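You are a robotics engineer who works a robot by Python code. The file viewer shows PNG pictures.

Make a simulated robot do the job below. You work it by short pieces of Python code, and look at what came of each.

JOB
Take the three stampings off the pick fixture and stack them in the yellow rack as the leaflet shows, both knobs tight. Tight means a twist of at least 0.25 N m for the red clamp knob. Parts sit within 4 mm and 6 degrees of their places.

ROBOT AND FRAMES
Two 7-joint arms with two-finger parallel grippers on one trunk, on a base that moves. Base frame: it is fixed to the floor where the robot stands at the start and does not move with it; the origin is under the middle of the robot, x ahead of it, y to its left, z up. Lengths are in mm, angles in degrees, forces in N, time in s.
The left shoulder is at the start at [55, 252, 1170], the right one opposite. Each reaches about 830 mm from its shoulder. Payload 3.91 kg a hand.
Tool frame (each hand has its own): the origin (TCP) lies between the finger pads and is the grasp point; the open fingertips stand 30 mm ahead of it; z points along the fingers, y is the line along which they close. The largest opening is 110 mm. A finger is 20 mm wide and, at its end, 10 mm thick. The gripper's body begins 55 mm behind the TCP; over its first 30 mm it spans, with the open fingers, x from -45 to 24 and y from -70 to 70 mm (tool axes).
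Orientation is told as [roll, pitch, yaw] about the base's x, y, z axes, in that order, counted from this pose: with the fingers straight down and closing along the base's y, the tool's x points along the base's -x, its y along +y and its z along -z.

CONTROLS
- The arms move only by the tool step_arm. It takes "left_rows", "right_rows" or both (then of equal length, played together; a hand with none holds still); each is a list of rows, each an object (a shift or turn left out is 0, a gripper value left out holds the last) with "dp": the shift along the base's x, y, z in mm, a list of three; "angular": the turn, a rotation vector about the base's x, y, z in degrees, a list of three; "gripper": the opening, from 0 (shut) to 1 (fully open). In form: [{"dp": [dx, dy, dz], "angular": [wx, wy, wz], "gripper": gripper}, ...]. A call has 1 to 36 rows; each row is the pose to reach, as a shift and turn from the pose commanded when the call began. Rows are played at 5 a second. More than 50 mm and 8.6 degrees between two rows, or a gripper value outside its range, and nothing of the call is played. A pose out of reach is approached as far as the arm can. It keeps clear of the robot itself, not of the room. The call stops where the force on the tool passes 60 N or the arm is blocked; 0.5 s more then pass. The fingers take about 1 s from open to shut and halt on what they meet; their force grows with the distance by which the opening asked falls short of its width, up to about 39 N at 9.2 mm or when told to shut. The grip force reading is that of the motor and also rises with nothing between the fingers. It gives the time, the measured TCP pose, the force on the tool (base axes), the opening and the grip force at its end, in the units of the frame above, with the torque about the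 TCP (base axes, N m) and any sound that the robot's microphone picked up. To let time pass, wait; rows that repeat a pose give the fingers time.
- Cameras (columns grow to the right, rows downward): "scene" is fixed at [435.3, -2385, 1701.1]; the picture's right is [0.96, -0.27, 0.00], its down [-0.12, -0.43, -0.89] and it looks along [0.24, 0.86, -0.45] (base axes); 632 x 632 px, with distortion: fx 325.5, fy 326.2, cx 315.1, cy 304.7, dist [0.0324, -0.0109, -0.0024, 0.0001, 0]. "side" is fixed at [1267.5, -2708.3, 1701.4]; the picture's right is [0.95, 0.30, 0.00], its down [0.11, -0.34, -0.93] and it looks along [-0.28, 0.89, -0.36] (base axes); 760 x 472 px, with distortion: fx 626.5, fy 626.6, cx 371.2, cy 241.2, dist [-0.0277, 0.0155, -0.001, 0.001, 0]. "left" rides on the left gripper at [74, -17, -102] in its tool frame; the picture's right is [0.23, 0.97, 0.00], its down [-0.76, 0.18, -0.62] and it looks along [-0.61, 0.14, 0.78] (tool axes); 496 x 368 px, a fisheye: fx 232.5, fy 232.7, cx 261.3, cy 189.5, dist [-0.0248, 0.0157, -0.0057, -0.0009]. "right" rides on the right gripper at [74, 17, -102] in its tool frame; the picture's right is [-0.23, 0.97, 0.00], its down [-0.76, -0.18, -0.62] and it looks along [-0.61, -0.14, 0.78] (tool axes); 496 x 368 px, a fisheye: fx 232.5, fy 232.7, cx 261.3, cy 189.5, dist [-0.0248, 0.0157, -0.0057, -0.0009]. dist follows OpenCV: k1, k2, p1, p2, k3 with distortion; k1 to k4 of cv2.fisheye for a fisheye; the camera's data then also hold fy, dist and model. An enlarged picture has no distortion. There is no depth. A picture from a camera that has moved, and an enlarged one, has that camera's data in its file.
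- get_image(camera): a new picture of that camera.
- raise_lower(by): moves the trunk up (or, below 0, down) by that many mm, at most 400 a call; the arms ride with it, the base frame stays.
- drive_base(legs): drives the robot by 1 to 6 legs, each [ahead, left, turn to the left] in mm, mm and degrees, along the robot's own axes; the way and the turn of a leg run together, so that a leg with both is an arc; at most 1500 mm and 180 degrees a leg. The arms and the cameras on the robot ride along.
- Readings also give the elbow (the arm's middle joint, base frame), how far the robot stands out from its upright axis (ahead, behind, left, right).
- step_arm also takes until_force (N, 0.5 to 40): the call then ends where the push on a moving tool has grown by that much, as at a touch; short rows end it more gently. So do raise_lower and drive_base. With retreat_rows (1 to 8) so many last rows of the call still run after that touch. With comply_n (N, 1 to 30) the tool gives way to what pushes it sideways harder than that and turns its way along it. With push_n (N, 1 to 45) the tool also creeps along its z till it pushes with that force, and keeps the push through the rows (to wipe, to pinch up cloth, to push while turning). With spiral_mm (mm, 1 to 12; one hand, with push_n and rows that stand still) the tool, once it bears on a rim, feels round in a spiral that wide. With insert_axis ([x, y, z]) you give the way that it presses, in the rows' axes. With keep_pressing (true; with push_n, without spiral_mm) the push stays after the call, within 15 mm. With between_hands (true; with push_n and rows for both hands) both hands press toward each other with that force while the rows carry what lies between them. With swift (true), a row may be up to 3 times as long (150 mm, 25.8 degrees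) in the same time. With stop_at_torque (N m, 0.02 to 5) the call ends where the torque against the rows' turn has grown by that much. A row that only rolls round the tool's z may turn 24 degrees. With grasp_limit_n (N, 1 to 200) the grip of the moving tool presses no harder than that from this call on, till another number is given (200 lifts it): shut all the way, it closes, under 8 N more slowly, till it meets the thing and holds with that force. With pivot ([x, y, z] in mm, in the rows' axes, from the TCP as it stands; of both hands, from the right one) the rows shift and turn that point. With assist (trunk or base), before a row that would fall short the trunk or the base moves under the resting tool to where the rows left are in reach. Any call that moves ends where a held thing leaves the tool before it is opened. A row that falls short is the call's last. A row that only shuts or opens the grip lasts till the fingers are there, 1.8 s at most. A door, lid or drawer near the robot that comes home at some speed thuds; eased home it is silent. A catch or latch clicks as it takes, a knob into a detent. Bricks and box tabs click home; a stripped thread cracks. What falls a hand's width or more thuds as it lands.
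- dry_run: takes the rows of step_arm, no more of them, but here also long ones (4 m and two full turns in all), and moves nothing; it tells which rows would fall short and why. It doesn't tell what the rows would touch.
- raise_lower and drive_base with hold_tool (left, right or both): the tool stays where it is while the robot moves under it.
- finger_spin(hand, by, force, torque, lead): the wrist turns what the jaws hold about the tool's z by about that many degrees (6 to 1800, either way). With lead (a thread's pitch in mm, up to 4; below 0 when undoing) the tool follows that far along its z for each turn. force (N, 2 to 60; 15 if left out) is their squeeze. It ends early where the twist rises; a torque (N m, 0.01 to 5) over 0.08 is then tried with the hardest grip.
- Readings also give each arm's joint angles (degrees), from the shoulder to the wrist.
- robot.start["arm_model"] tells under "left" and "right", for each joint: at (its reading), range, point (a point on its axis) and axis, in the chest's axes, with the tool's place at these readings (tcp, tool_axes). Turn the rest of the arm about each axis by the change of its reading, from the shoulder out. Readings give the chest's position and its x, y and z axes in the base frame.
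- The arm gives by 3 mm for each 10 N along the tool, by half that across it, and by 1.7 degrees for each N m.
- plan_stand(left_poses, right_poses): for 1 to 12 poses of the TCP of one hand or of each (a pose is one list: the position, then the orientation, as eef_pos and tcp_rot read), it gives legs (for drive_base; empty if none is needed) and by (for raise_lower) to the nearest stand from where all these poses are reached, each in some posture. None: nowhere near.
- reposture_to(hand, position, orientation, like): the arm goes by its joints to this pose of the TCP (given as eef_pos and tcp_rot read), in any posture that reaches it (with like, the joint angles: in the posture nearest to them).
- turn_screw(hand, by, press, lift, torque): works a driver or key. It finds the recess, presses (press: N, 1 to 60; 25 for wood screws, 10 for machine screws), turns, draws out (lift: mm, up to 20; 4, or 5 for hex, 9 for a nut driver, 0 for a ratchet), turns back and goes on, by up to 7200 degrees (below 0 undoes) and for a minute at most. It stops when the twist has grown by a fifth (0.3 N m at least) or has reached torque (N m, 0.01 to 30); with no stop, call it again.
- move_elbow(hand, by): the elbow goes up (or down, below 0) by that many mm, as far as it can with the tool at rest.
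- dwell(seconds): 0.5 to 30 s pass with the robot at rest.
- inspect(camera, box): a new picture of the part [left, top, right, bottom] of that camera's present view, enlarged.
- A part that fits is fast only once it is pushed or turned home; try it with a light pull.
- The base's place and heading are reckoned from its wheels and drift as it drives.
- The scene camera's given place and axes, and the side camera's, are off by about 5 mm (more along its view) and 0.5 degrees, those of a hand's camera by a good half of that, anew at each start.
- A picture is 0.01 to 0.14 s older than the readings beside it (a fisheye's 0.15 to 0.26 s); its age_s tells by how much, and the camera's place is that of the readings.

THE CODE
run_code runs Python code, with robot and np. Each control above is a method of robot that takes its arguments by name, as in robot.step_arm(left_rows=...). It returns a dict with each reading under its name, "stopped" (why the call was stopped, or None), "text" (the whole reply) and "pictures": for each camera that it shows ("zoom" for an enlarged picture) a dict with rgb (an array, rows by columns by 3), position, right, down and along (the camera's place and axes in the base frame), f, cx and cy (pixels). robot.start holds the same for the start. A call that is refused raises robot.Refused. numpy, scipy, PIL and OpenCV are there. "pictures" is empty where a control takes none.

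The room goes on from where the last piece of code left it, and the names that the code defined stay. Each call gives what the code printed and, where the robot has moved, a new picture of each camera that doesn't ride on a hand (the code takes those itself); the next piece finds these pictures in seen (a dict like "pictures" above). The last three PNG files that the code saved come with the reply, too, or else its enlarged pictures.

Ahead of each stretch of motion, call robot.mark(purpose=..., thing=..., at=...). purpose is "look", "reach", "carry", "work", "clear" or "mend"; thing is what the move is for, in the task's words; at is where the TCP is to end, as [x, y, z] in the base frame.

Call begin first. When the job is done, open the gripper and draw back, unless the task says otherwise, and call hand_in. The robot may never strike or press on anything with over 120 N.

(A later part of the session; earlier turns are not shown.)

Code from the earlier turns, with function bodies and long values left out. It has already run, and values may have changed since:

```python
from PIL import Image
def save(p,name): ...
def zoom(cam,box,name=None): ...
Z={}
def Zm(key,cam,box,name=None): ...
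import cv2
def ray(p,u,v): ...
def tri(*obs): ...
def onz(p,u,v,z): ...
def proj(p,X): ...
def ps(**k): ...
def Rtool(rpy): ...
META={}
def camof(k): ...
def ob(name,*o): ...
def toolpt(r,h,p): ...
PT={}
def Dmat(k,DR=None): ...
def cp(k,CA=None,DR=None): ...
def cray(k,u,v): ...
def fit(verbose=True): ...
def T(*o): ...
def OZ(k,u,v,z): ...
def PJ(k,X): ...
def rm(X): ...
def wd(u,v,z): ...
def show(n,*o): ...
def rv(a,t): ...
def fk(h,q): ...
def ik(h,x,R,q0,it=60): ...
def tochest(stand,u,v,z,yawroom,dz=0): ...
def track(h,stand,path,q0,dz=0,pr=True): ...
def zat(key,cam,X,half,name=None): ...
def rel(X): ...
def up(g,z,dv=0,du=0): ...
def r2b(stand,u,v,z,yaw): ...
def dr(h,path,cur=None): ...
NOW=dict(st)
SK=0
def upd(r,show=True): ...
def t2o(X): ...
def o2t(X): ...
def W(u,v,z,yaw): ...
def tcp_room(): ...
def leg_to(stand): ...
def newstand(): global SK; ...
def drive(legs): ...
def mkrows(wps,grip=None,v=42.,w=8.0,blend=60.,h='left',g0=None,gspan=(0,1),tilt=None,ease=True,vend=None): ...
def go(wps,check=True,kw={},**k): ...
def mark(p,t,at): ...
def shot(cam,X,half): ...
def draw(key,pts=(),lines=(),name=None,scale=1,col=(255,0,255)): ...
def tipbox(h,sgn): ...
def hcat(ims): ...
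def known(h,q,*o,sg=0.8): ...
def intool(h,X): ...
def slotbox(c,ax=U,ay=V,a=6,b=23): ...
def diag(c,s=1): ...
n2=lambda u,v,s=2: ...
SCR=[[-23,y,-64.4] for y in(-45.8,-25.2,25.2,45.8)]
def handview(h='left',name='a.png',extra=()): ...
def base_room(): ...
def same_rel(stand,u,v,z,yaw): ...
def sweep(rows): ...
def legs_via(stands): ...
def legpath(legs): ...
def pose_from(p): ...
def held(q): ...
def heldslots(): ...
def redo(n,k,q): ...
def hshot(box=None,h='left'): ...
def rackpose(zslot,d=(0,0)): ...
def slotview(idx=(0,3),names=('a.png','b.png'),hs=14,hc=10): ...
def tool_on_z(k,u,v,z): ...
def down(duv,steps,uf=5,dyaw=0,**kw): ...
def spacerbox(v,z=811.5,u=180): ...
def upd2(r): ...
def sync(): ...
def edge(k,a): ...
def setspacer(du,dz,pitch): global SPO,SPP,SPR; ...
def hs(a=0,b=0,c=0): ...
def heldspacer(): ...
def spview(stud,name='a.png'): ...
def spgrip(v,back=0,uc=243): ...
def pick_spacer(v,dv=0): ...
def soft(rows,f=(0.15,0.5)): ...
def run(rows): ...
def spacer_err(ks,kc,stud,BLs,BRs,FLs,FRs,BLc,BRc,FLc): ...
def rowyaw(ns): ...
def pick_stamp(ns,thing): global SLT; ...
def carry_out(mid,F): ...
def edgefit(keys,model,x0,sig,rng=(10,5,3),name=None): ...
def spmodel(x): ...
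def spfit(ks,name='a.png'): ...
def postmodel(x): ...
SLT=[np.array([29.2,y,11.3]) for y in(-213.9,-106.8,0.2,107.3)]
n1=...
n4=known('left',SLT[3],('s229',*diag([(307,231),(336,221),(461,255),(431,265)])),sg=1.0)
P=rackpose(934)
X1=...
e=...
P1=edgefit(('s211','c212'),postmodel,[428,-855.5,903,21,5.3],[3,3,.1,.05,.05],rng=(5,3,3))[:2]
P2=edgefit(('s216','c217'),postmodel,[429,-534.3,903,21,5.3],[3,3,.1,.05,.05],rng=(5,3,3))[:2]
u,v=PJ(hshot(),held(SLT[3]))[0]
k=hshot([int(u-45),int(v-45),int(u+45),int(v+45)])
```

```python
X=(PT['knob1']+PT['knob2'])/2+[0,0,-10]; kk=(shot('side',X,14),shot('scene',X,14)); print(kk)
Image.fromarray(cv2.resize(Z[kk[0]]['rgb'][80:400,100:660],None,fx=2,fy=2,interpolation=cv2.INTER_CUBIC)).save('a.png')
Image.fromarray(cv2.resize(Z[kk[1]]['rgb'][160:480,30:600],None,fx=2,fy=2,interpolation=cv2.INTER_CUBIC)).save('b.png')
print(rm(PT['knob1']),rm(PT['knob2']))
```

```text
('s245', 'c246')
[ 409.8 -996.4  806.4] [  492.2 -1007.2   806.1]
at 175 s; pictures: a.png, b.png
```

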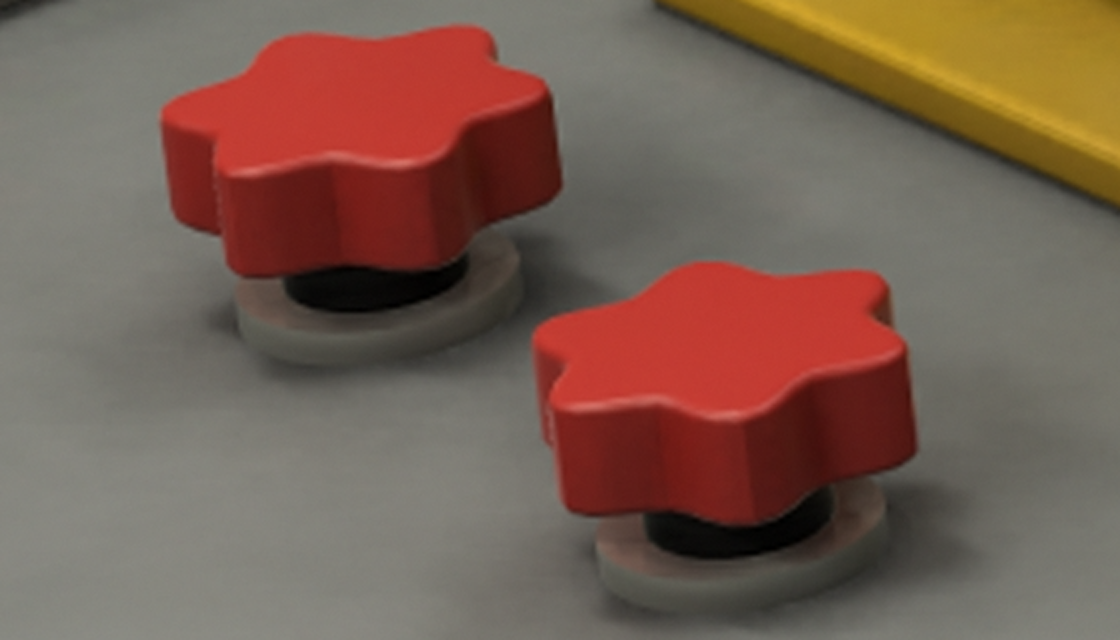

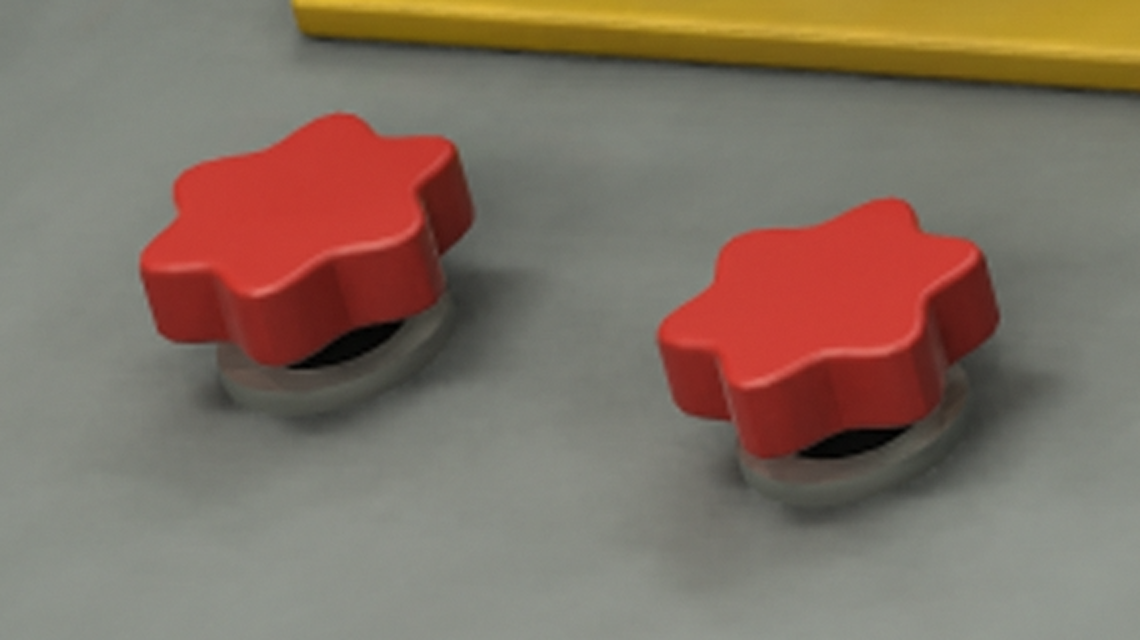

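```python
from scipy.optimize import minimize
def redness(k):
    a=Z[k]['rgb'].astype(float); return np.clip(((a[...,0]-np.maximum(a[...,1],a[...,2]))/(a[...,0]+10)-0.25)/0.25,0,1)
def greenness(k):
    a=Z[k]['rgb'].astype(float); return cv2.dilate((((a[...,1]-a[...,0])/(a[...,1]+10))>0.13).astype(np.uint8),np.ones((5,5),np.uint8))>0
def star(x,dz=0,n=72):
    u,v,z,phi,R,A,H=x[:7]; t=np.linspace(0,2*np.pi,n,endpoint=False); r=R-A+A*np.cos(6*(t-np.radians(phi)))
    return np.array([wd(u+a*np.cos(b),v+a*np.sin(b),z+dz) for a,b in zip(r,t)])
def knobfit(keys,x0,free,name=None,ign=False):
    cams={k:cp(k) for k in keys}; x0=np.array(x0,float); roi={}; SS=4
    for k in keys:
        uv=proj(cams[k],np.r_[star(x0),star(x0,-x0[6])]); a=np.maximum(uv.min(0).astype(int)-14,0); b=np.minimum(uv.max(0).astype(int)+14,Z[k]['rgb'].shape[1::-1])
        m=np.zeros(Z[k]['rgb'].shape[:2],np.uint8); cv2.fillConvexPoly(m,cv2.convexHull(uv.astype(np.int32)),1); m=cv2.dilate(m,np.ones((19,19),np.uint8))>0
        if ign: m&=~greenness(k)
        roi[k]=(a,b,cv2.GaussianBlur(redness(k),(0,0),1.5)[a[1]:b[1],a[0]:b[0]],m[a[1]:b[1],a[0]:b[0]])
    def res(y):
        x=x0.copy(); x[free]=y; out=[]
        for k in keys:
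            a,b,tg,m=roi[k]; im=np.zeros((tg.shape[0]*SS,tg.shape[1]*SS),np.uint8)
            f=lambda P:np.round(((proj(cams[k],P)-a+.5)*SS-.5)*16).astype(np.int32); t=f(star(x)); bo=f(star(x,-x[6]))
            cv2.fillPoly(im,[t],255,cv2.LINE_8,4); cv2.fillPoly(im,[bo],255,cv2.LINE_8,4)
            for i in range(len(t)): cv2.fillConvexPoly(im,np.array([t[i],t[i-1],bo[i-1],bo[i]]),255,cv2.LINE_8,4)
            im=cv2.GaussianBlur(cv2.resize(im.astype(np.float32)/255,tg.shape[::-1],interpolation=cv2.INTER_AREA),(0,0),1.5); out.append((im-tg)[m])
        return np.concatenate(out)
    st_=np.array([.15,.15,.15,.7,.15,.1,.15])[free]; y=x0[free].copy()
    for it in range(14):
        r0=res(y); J=np.stack([(res(y+np.eye(len(y))[i]*st_[i])-res(y-np.eye(len(y))[i]*st_[i]))/(2*st_[i]) for i in range(len(y))],1)
        d=-np.linalg.lstsq(J,r0,rcond=None)[0]; y=y+d*min(1.5,(st_*10/np.maximum(np.abs(d),1e-9)).min())*(1 if it<8 else .66)
    x=x0.copy(); x[free]=y; print('knob',np.round(x,2).tolist(),'err',round(float((res(y)**2).sum()),1))
    if name: Image.fromarray(hcat([draw(k,lines=[np.r_[star(x,n=48),star(x,n=48)[:1]]],col=(0,255,255)) for k in keys])).save(name)
    return x
best={}
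for n in('knob1','knob2'):
    c=rm(PT[n]); a=[rm(OZ(kk[1],(u+.5)/2-.5+30,(v+.5)/2-.5+160,c[2])) for u,v in({'knob1':(255,296),'knob2':(748,388)}[n],)][0]; phi=np.degrees(np.arctan2(a[1]-c[1],a[0]-c[0]))
    best[n]=knobfit(kk,[*c,phi,23,2.3,13],[0,1,2,3,4,5,6],name='a.png' if n=='knob1' else 'b.png')
c=best['knob2']; o,d=ray(cp(kk[0]),(720+.5)/2+100,(612+.5)/2+80); 
print('washer',[rm(OZ(kk[0],(u+.5)/2-.5+100,(v+.5)/2-.5+80,z)) -np.r_[c[:2],0] for u,v,z in((597,560,783),(888,520,783),(720,612,781),(720,612,779))])
```

```text
knob [407.35, -995.44, 805.79, -73.33, 20.58, 2.47, 12.64] err 76.6
knob [490.5, -1006.63, 805.9, -88.77, 20.59, 2.47, 12.67] err 78.8
washer [array([ -6., -14., 783.]), array([  9.9,  11.5, 783. ]), array([ 11.2, -10.9, 781. ]), array([  7.6,  -8.6, 779. ])]
at 175 s; pictures: a.png, b.png
```

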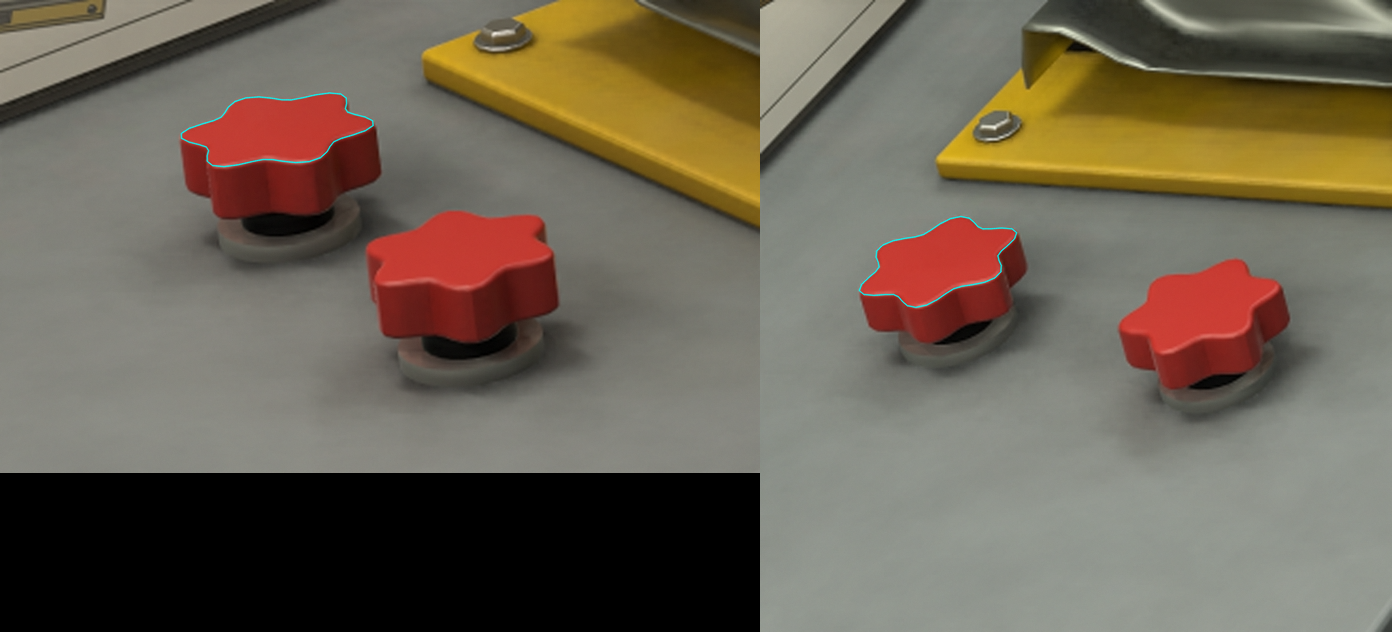

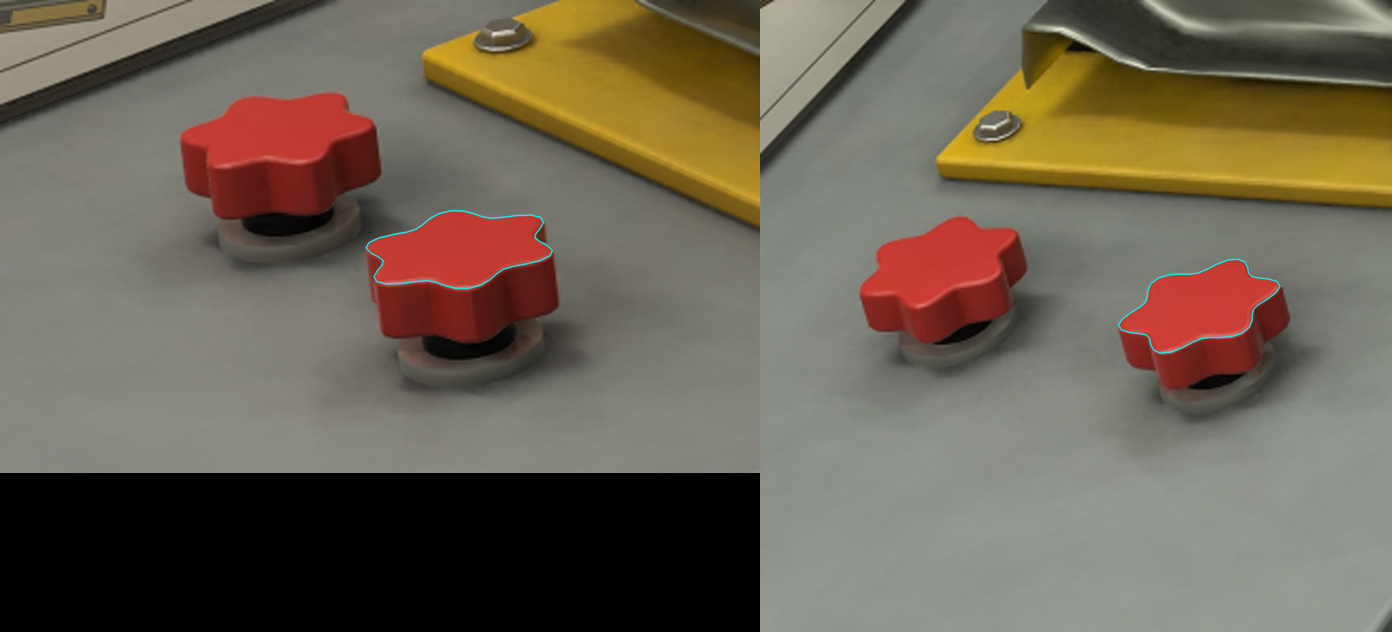

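```python
KA=best['knob2']; KB=best['knob1']
cur=(*NOW['left_eef_pos'],NOW['left_tcp_rot'][2]); p,yw=tcp_room(); print(base_room())
for KS in [(330,-148,-150),(330,-148,-156),(330,-140,-153)]:
    f=lambda u,v,z,yaw: W(*same_rel(KS,u,v,z,yaw))
    path=[cur,W(p[0],p[1],985,0),f(480,-930,1000,-28.8),f(KA[0],KA[1],900,-28.8),f(KA[0],KA[1],817,-28.8),f(KA[0],KA[1],900,-28.8),f(470,-960,985,-10),f(428,-855,985,10),f(428,-855,953,10),f(428,-855,990,-43),f(KB[0],KB[1],985,-13.3),f(KB[0],KB[1],817,-13.3),f(KB[0],KB[1],990,-13.3),W(428,-534,1000,0)]
    print(KS,np.round(same_rel(KS,480,-930,1000,-28.8))); dr('left',path)
```

```text
(np.float64(328.1681384655163), np.float64(-132.79785501784636), np.float64(-103.55062077735245))
(330, -148, -150) [ 998. -563. 1000.   18.]
left hand would fall short: row 13 (row 13: joint 3, 7 at its end (1 is at the shoulder); short by 50.0 mm and 2.0 degrees; another posture of the arm reaches the last pose; with assist the robot looks for a place from which the rows are in reach)
(330, -148, -156) [1040. -490. 1000.   24.]
left hand would fall short: row 13 (row 13: joint 3, 7 at its end (1 is at the shoulder); short by 84.0 mm and 5.0 degrees; another posture of the arm reaches the last pose; with assist the robot looks for a place from which the rows are in reach)
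(330, -140, -153) [1026. -532. 1000.   21.]
left hand would fall short: row 13 (row 13: joint 3, 7 at its end (1 is at the shoulder); short by 71.0 mm and 4.0 degrees; another posture of the arm reaches the last pose; with assist the robot looks for a place from which the rows are in reach)
at 175 s; pictures: scene, side
```

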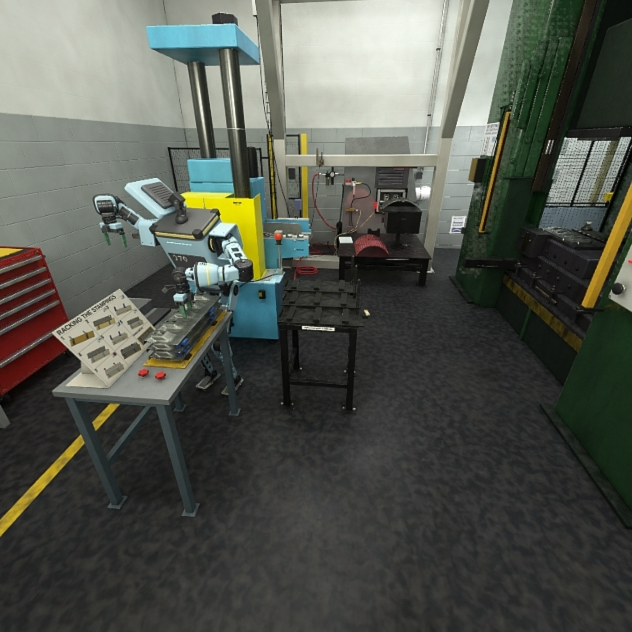

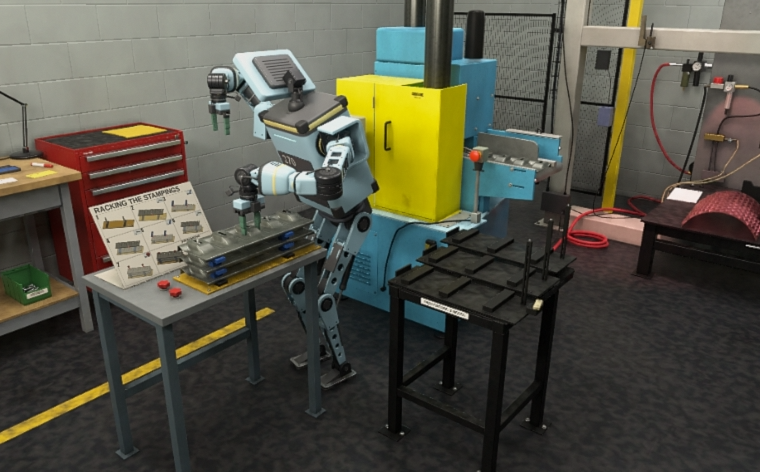

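```python
mark('clear','third stamping',W(457,-640,985,0))
r=upd(robot.step_arm(left_rows=[{'dp':[0,0,-1]},{'dp':[0,0,-1.5],'gripper':0.56},{'dp':[0,0,-1.5],'gripper':0.64}]))
mark('reach','first knob',W(KA[0],KA[1],817,-28.8))
p,yw=tcp_room()
r=go([W(p[0],p[1],988,yw),W(480,-835,990,-20)],grip=58/110,g0=0.64,gspan=(0.3,0.9),blend=22)
KS=(330,-146,-152); lg=legs_via([KS]); print(lg,legpath(lg))
r=upd(robot.drive_base(legs=lg,hold_tool='left')); newstand(); print(r['robot x, y, heading'],base_room(),r['left_elbow'],r['chest position']); sync(); print(tcp_room())
handview(name='a.png')
X=wd(460,-690,860); ks=(shot('side',X,80),shot('scene',X,42)); print(ks); Image.fromarray(hcat([draw(k) for k in ks])).save('b.png')
k=hshot([120,0,400,260]); print(k); draw(k,pts=[PT['stud1'],PT['b1'],PT['b2']],lines=[star(KA),star(KB)],name='c.png',scale=2)
```

```text
t 175.6 stop None pos [196.5, -767.3, 926.8] rot [0.0, 0.1, -21.1] F [0.7, -1.9, 2.8] T [0.06, -0.07, -0.01] w 70.7 g 0.3 q [96.5, 50.9, -78.7, 111.5, 79.6, -92.1, 162.4]
   left joints allow a turn about the tool's z of: [330.0, -10.0] | stops so far: 1
9 rows
t 178.4 stop None pos [148.8, -955.5, 989.6] rot [-0.2, -0.2, -40.7] F [-0.2, -0.7, 0.4] T [-0.02, 0.0, -0.01] w 58.2 g 0.0 q [108.2, 32.3, -76.7, 57.4, 80.4, -96.3, 107.4]
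   left joints allow a turn about the tool's z of: [280.0, -60.0] | stops so far: 1
[[9.59645620983307, 9.82525237537898, -48.449379222647565]] {'legF': 298.0, 'legB': 298.0, 'fixF': 545.2, 'fixB': 587.5}
t 185.6 stop None pos [162.4, -956.8, 987.8] rot [-0.1, -0.1, -39.4] F [-0.3, 0.0, 0.6] T [-0.01, 0.0, 0.0] w 58.2 g 0.0 q [98.4, 121.9, -82.5, 103.9, 96.1, -83.0, 114.3]
   stops so far: 1
[249.7, -261.7, -171.4] (np.float64(328.89848744533333), np.float64(-150.04855327524098), np.float64(-150.75062077735245)) [422.9, -792.2, 1210.7] [216.2, -268.2, 1179.3]
(array([ 492.9, -831. ,  988.5]), np.float64(-18.752486340091195))
('s247', 'c248')
('s249', 'c250')
h251
at 186 s; pictures: scene, side, a.png, b.png, c.png
```

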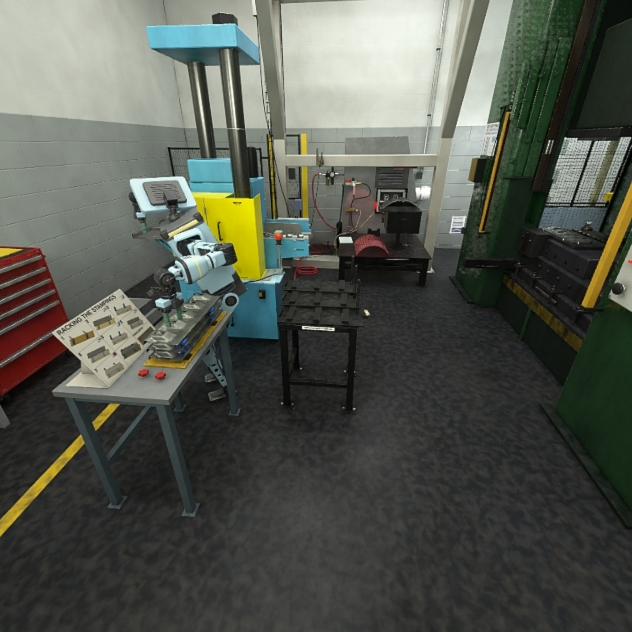

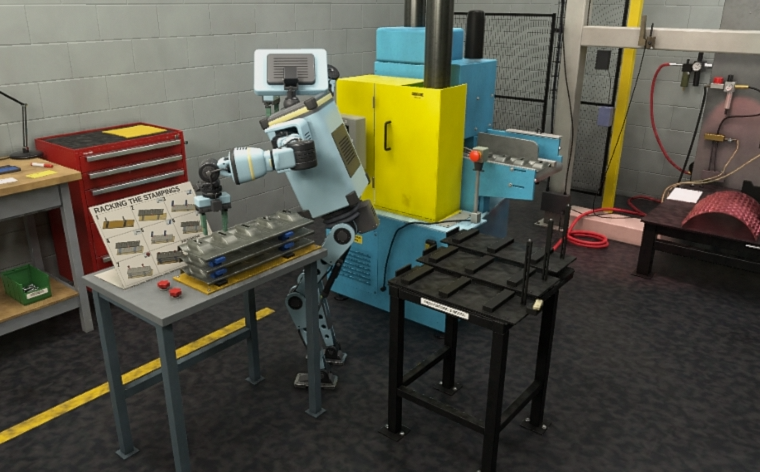

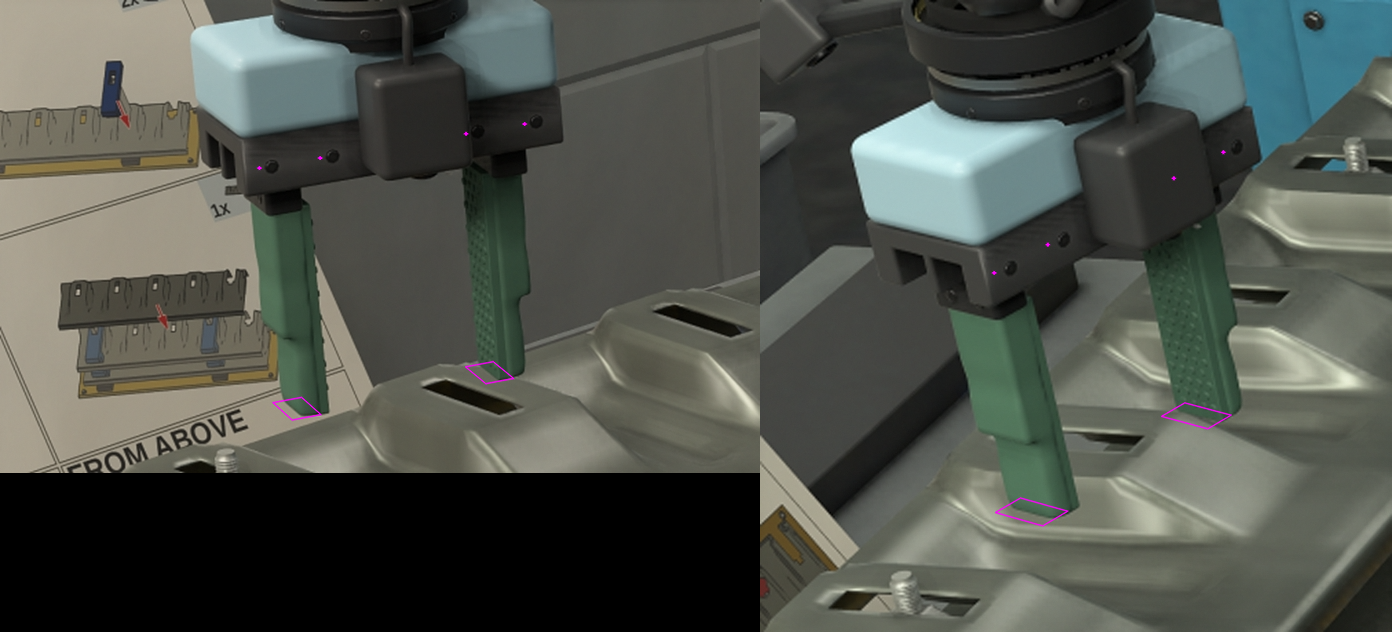

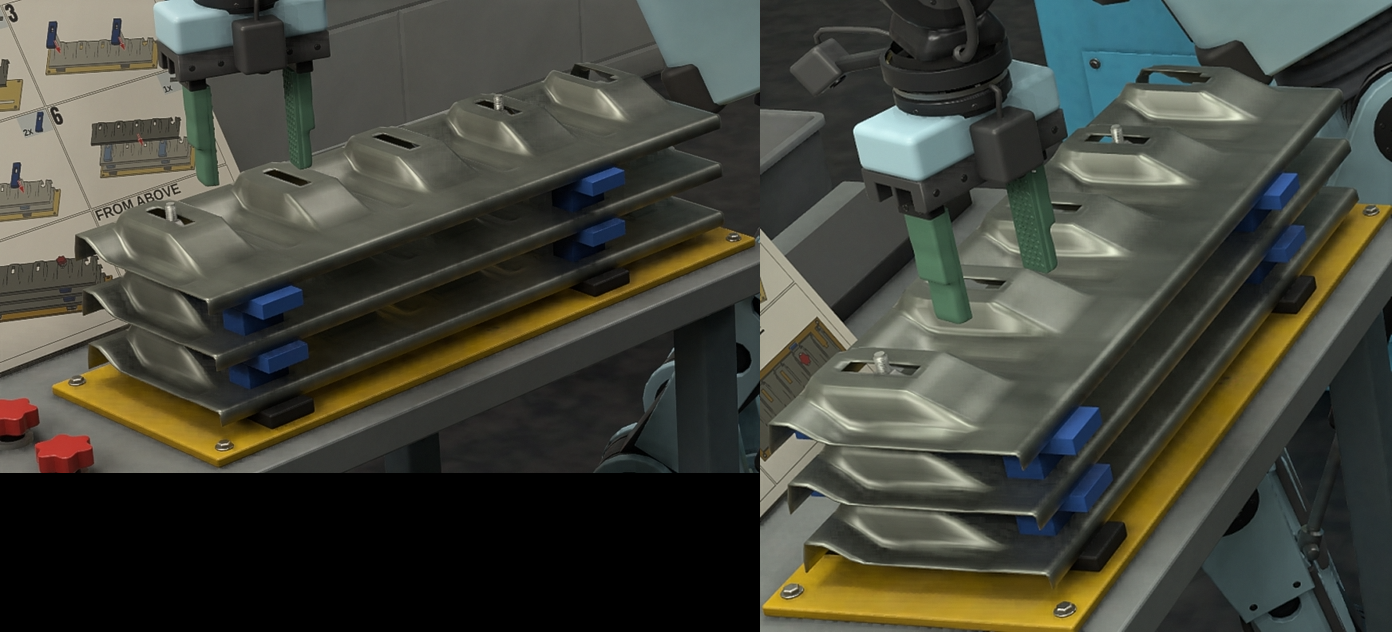

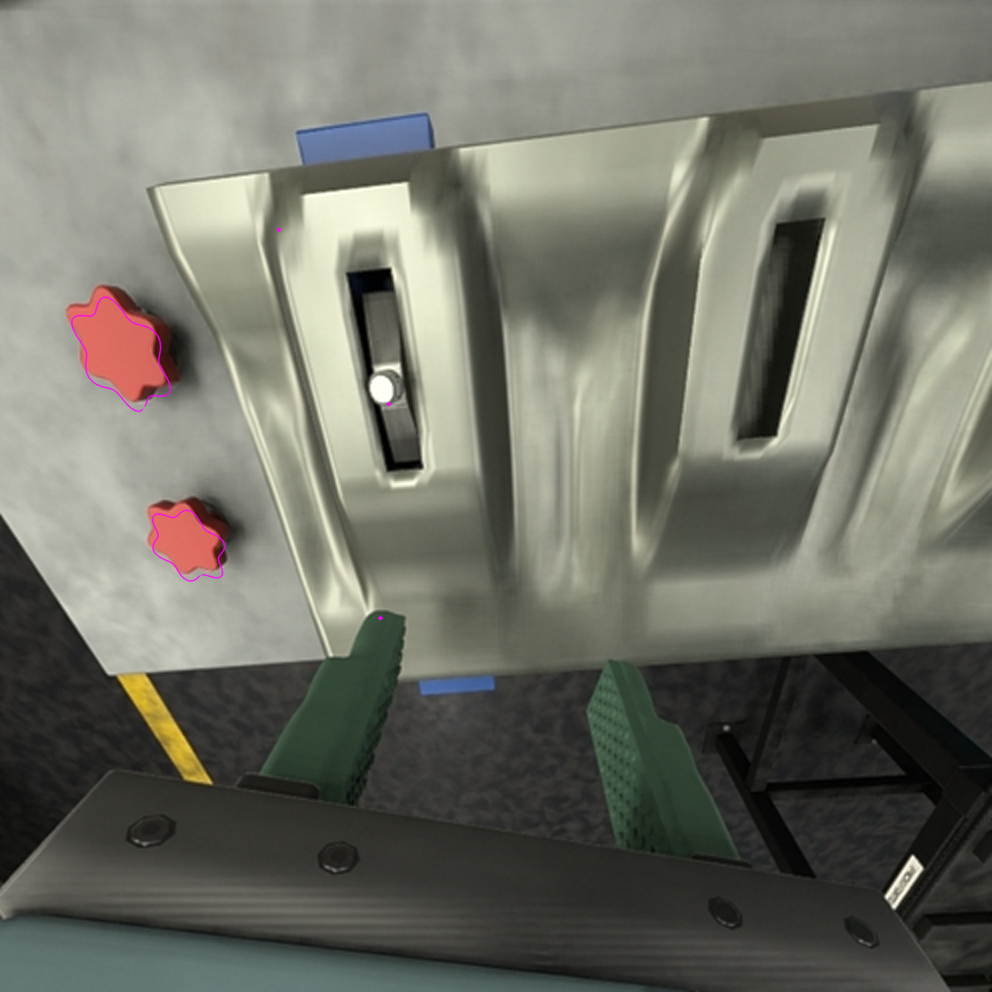

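```python
import inspect as _i
known('left',SCR[0],('s247',271,166),('c248',250,268))
known('left',SCR[1],('s247',332,156),('c248',303,240))
known('left',SCR[2],('s247',477,131))
known('left',SCR[3],('s247',536,121),('c248',476,147))
print(Z['h251']['rgb'].shape)
ob('stud1',('h251',*n2(381,389)))
fit()
print(rm(PT['stud1']),rm(PT['stud2']),tcp_room(),base_room())
print(KA,KB)
handview(name='a.png')
Image.fromarray(draw('h251',pts=[PT['stud1'],wd(KA[0],KA[1],805.8),wd(KB[0],KB[1],805.8)],scale=2)).save('b.png')
```

```text
(496, 496, 3)
side [-1.87, -0.43, 3.84, -0.05, 0.4, -0.12]
scene [0.89, -0.2, 3.8, 0.41, -0.46, -0.13]
left [0.08, 0.44, 0.03, 0.06, -0.06, -0.1]
right [0.78, -1.22, -0.1, 0.14, 0.1, 0.09]
drift {0: [0.0, 0.0, 0.0], 1: [-0.69, 1.9, -0.23], 2: [1.33, 3.66, -0.18], 3: [-1.81, 0.45, -0.67], 4: [2.49, 0.69, -0.32], 5: [-0.66, 2.0, -0.48], 6: [1.9, 2.28, -0.59], 7: [0.95, 4.2, -0.24]}
worst [('A3', 'h106', np.float64(1.9)), ('sp3c', 'c6', np.float64(1.8)), ('sp3c', 's6', np.float64(1.4)), ('stud1', 's4', np.float64(1.2)), ('[9.4, 43, 29.4]', 'h106', np.float64(1.2)), ('A3', 'h109', np.float64(1.2)), ('k25', 'c228', np.float64(1.0)), ('estop', 'c10', np.float64(0.9))]
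[ 428.1 -854.9  926.4] [ 428.7 -533.8  926.5] (array([ 495.9, -828.6,  988.5]), np.float64(-18.33934956956537)) (np.float64(327.0662960803347), np.float64(-148.85952402171273), np.float64(-150.3374840068266))
[  490.5 -1006.6   805.9   -88.8    20.6     2.5    12.7] [ 407.4 -995.4  805.8  -73.3   20.6    2.5   12.6]
('s252', 'c253')
at 186 s; pictures: a.png, b.png
```

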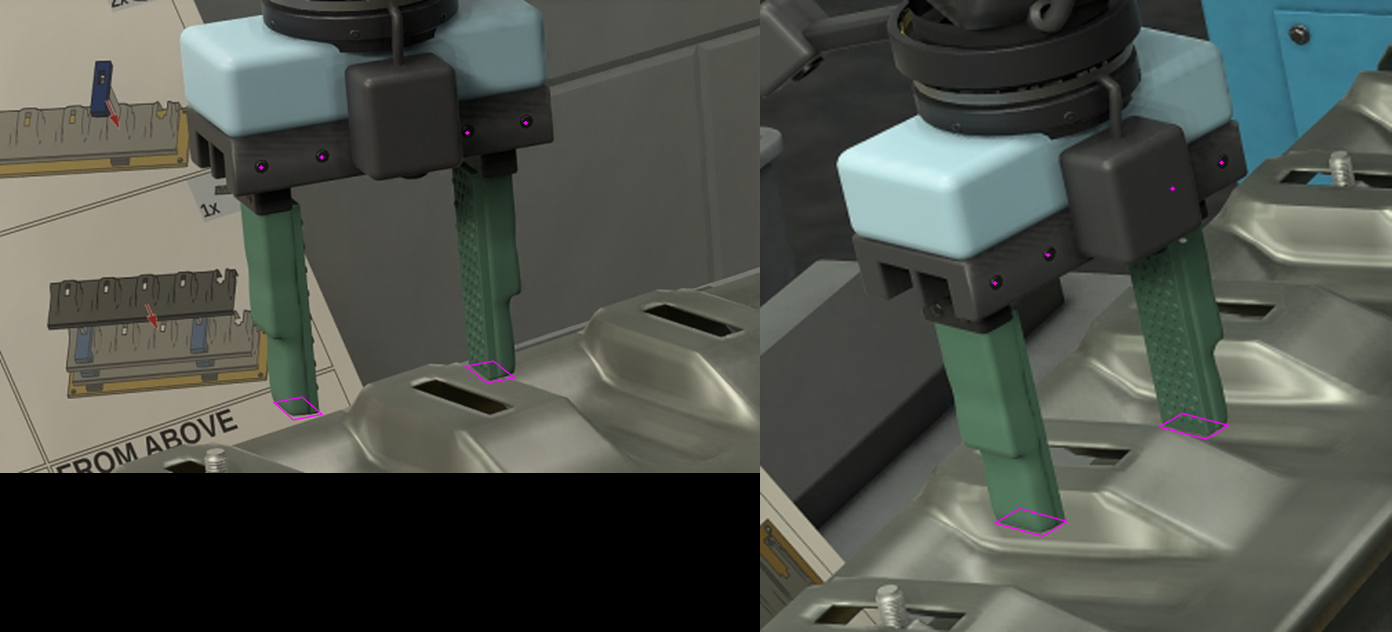

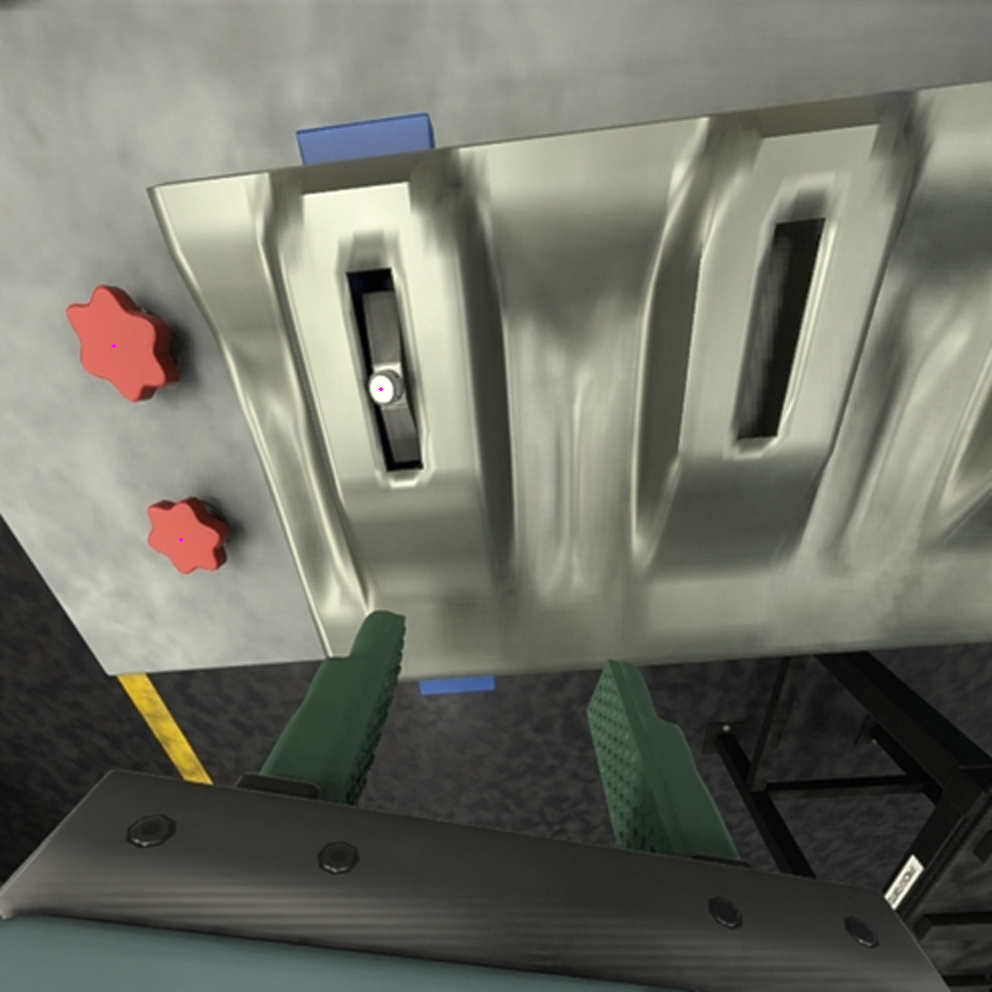

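```python
sync()
mark('reach','first red clamp knob',W(KA[0],KA[1],817,-28.8)[:3])
r=go([W(KA[0],KA[1],985,-28.8),W(KA[0],KA[1],848,-28.8)],blend=45)
sync(); print(tcp_room())
ks=handview(name='a.png')
k=hshot([130,60,390,320]); print(k)
Image.fromarray(draw(k,lines=[np.r_[star(KA,n=48),star(KA,n=48)[:1]],tipbox('left',1),tipbox('left',-1)],scale=2,col=(0,255,255))).save('b.png')
```

```text
10 rows
t 188.1 stop None pos [92.4, -1121.8, 847.0] rot [-0.2, -0.1, -50.0] F [-0.7, 0.7, 0.9] T [0.0, -0.01, 0.03] w 58.2 g 0.1 q [78.8, 80.1, -82.7, 31.4, 110.5, -71.3, 69.2]
   left joints allow a turn about the tool's z of: [240.0, -100.0] | stops so far: 1
(array([  489.7, -1008.3,   847.1]), np.float64(-28.88648248282422))
('s254', 'c255')
h256
at 188 s; pictures: scene, side, a.png, b.png
```

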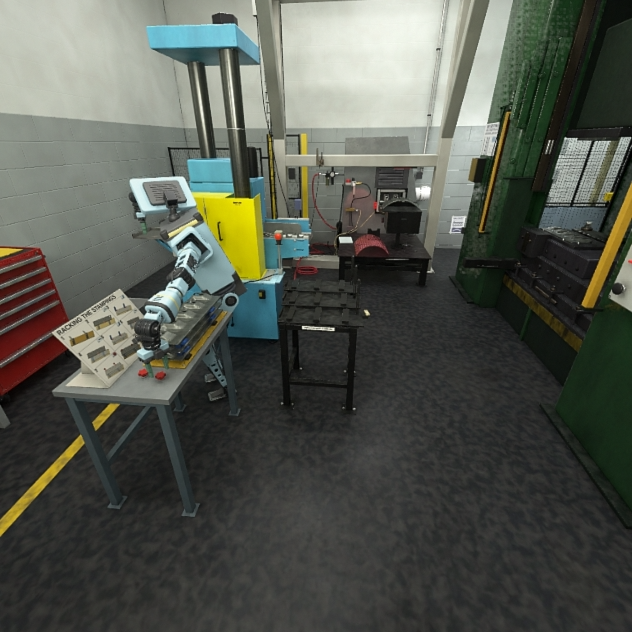

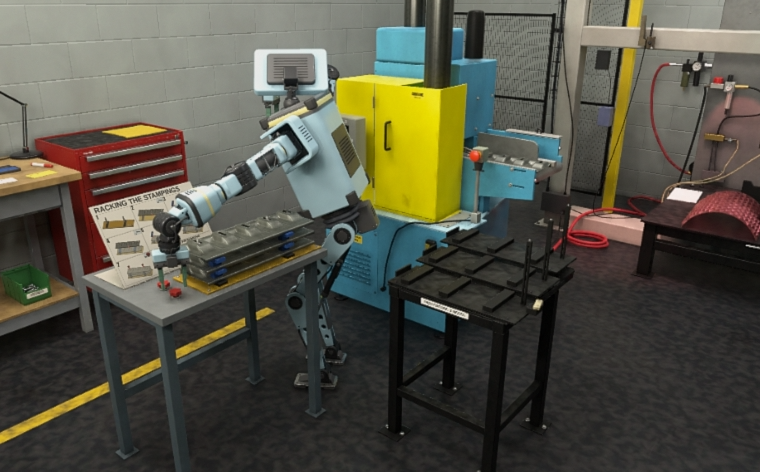

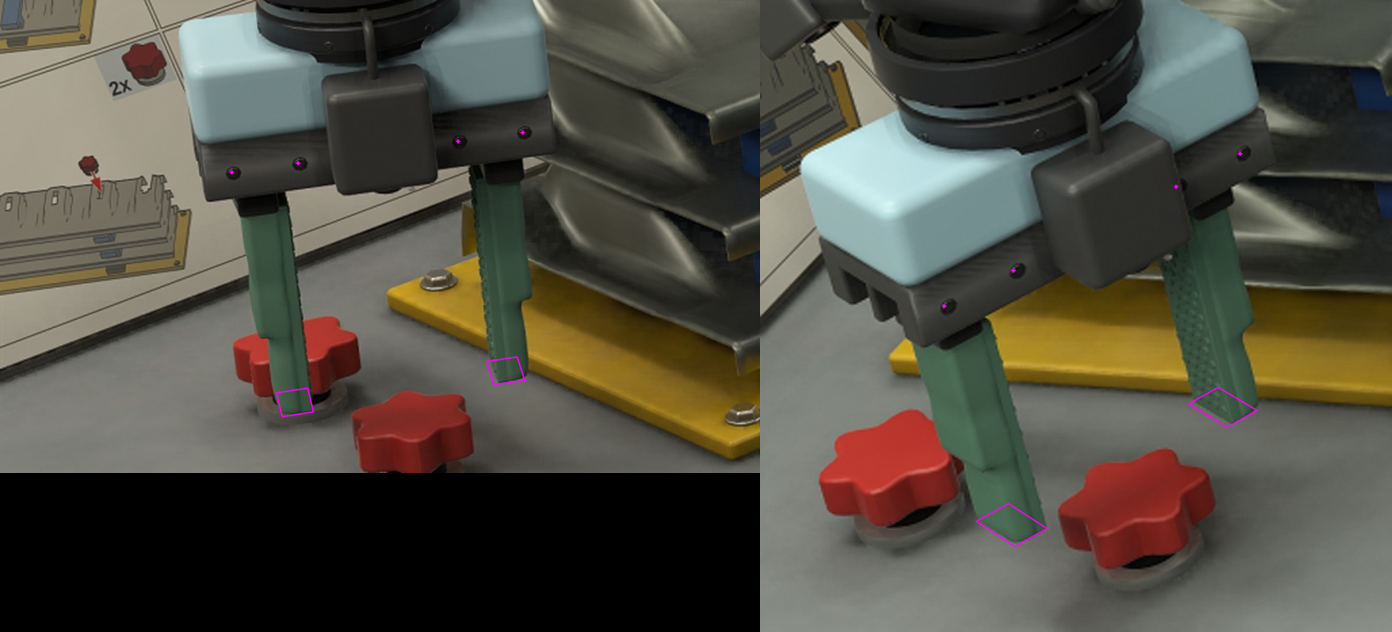

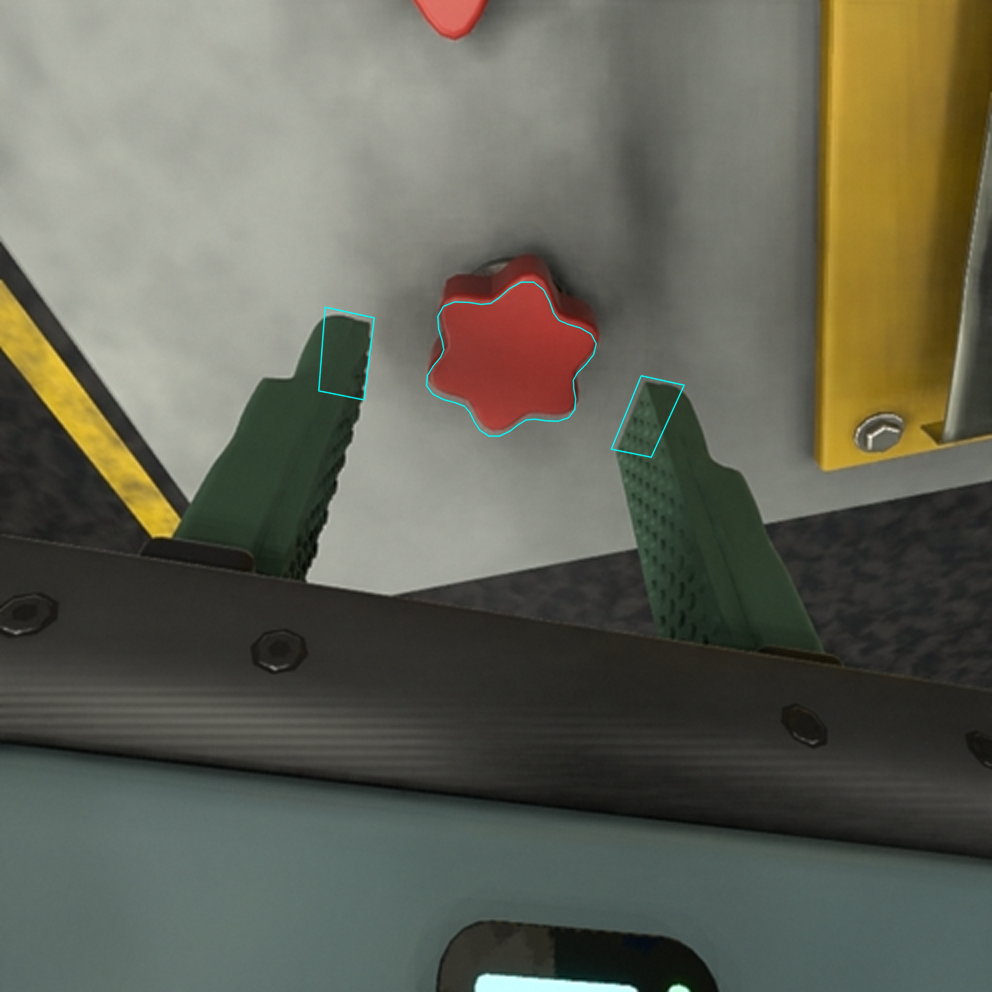

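```python
x=knobfit(['h256'],KA,[0,1,3],name='a.png',ign=True)
t,Rt=META['h256'][2:4]; print('cam-pose tcp',rm(o2t(t)))
print(tcp_room())
X,e=T(('s254',233,173),('c255',949-760,306)); print(rm(X),e, rm(held(SCR[0])))
X,e=T(('s254',300,163.5),('c255',1018-760,270)); print(rm(X),e, rm(held(SCR[1])))
X,e=T(('s254',524.5,132.5),('c255',1244-760,153)); print(rm(X),e, rm(held(SCR[3])))
```

```text
knob [489.45, -1005.82, 805.9, -88.06, 20.59, 2.47, 12.67] err 64.9
cam-pose tcp [  490.  -1008.5   847.2]
(array([  489.7, -1008.3,   847.1]), np.float64(-28.88648248282422))
[  489.7 -1059.9   912.3] [0.1, 0.1] [  487.7 -1059.2   911.7]
[  499.4 -1041.4   912.1] [0.1, 0.1] [  497.6 -1041.1   911.7]
[ 533.4 -979.2  911.8] [0.0, 0.0] [ 531.9 -979.   911.4]
at 188 s; pictures: a.png
```

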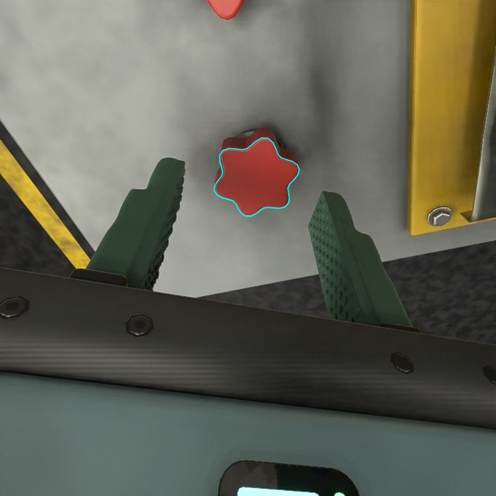

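```python
d=Dmat(SK)[0].T@wd(-0.8,2.4,0)
rows=[{'dp':[float(d[0]*f),float(d[1]*f),-z],'angular':[0,0,0.8*f],'gripper':g} for f,z,g in [(0.6,8,0.51),(1,20,0.47),(1,28,0.44),(1,30.3,0.42),(1,30.3,0.42),(1,30.3,0.0)]]
r=upd(robot.step_arm(left_rows=rows,grasp_limit_n=200))
sync(); print(tcp_room())
ks=handview(name='a.png')
k=hshot([130,60,390,320]); print(k)
Image.fromarray(draw(k,lines=[np.r_[star(KA,n=48),star(KA,n=48)[:1]],tipbox('left',1),tipbox('left',-1)],scale=2,col=(0,255,255))).save('b.png')
```

```text
t 190.1 stop None pos [92.4, -1118.2, 817.9] rot [-0.2, -0.1, -49.1] F [-0.4, -0.4, -1.4] T [0.05, 0.01, -0.01] w 39.3 g 39.0 q [73.8, 77.1, -82.2, 27.7, 114.4, -68.5, 67.8]
   left joints allow a turn about the tool's z of: [240.0, -100.0] | stops so far: 1
(array([  489. , -1004.8,   817.5]), np.float64(-28.027394042896958))
('s257', 'c258')
h259
at 190 s; pictures: scene, side, a.png, b.png
```

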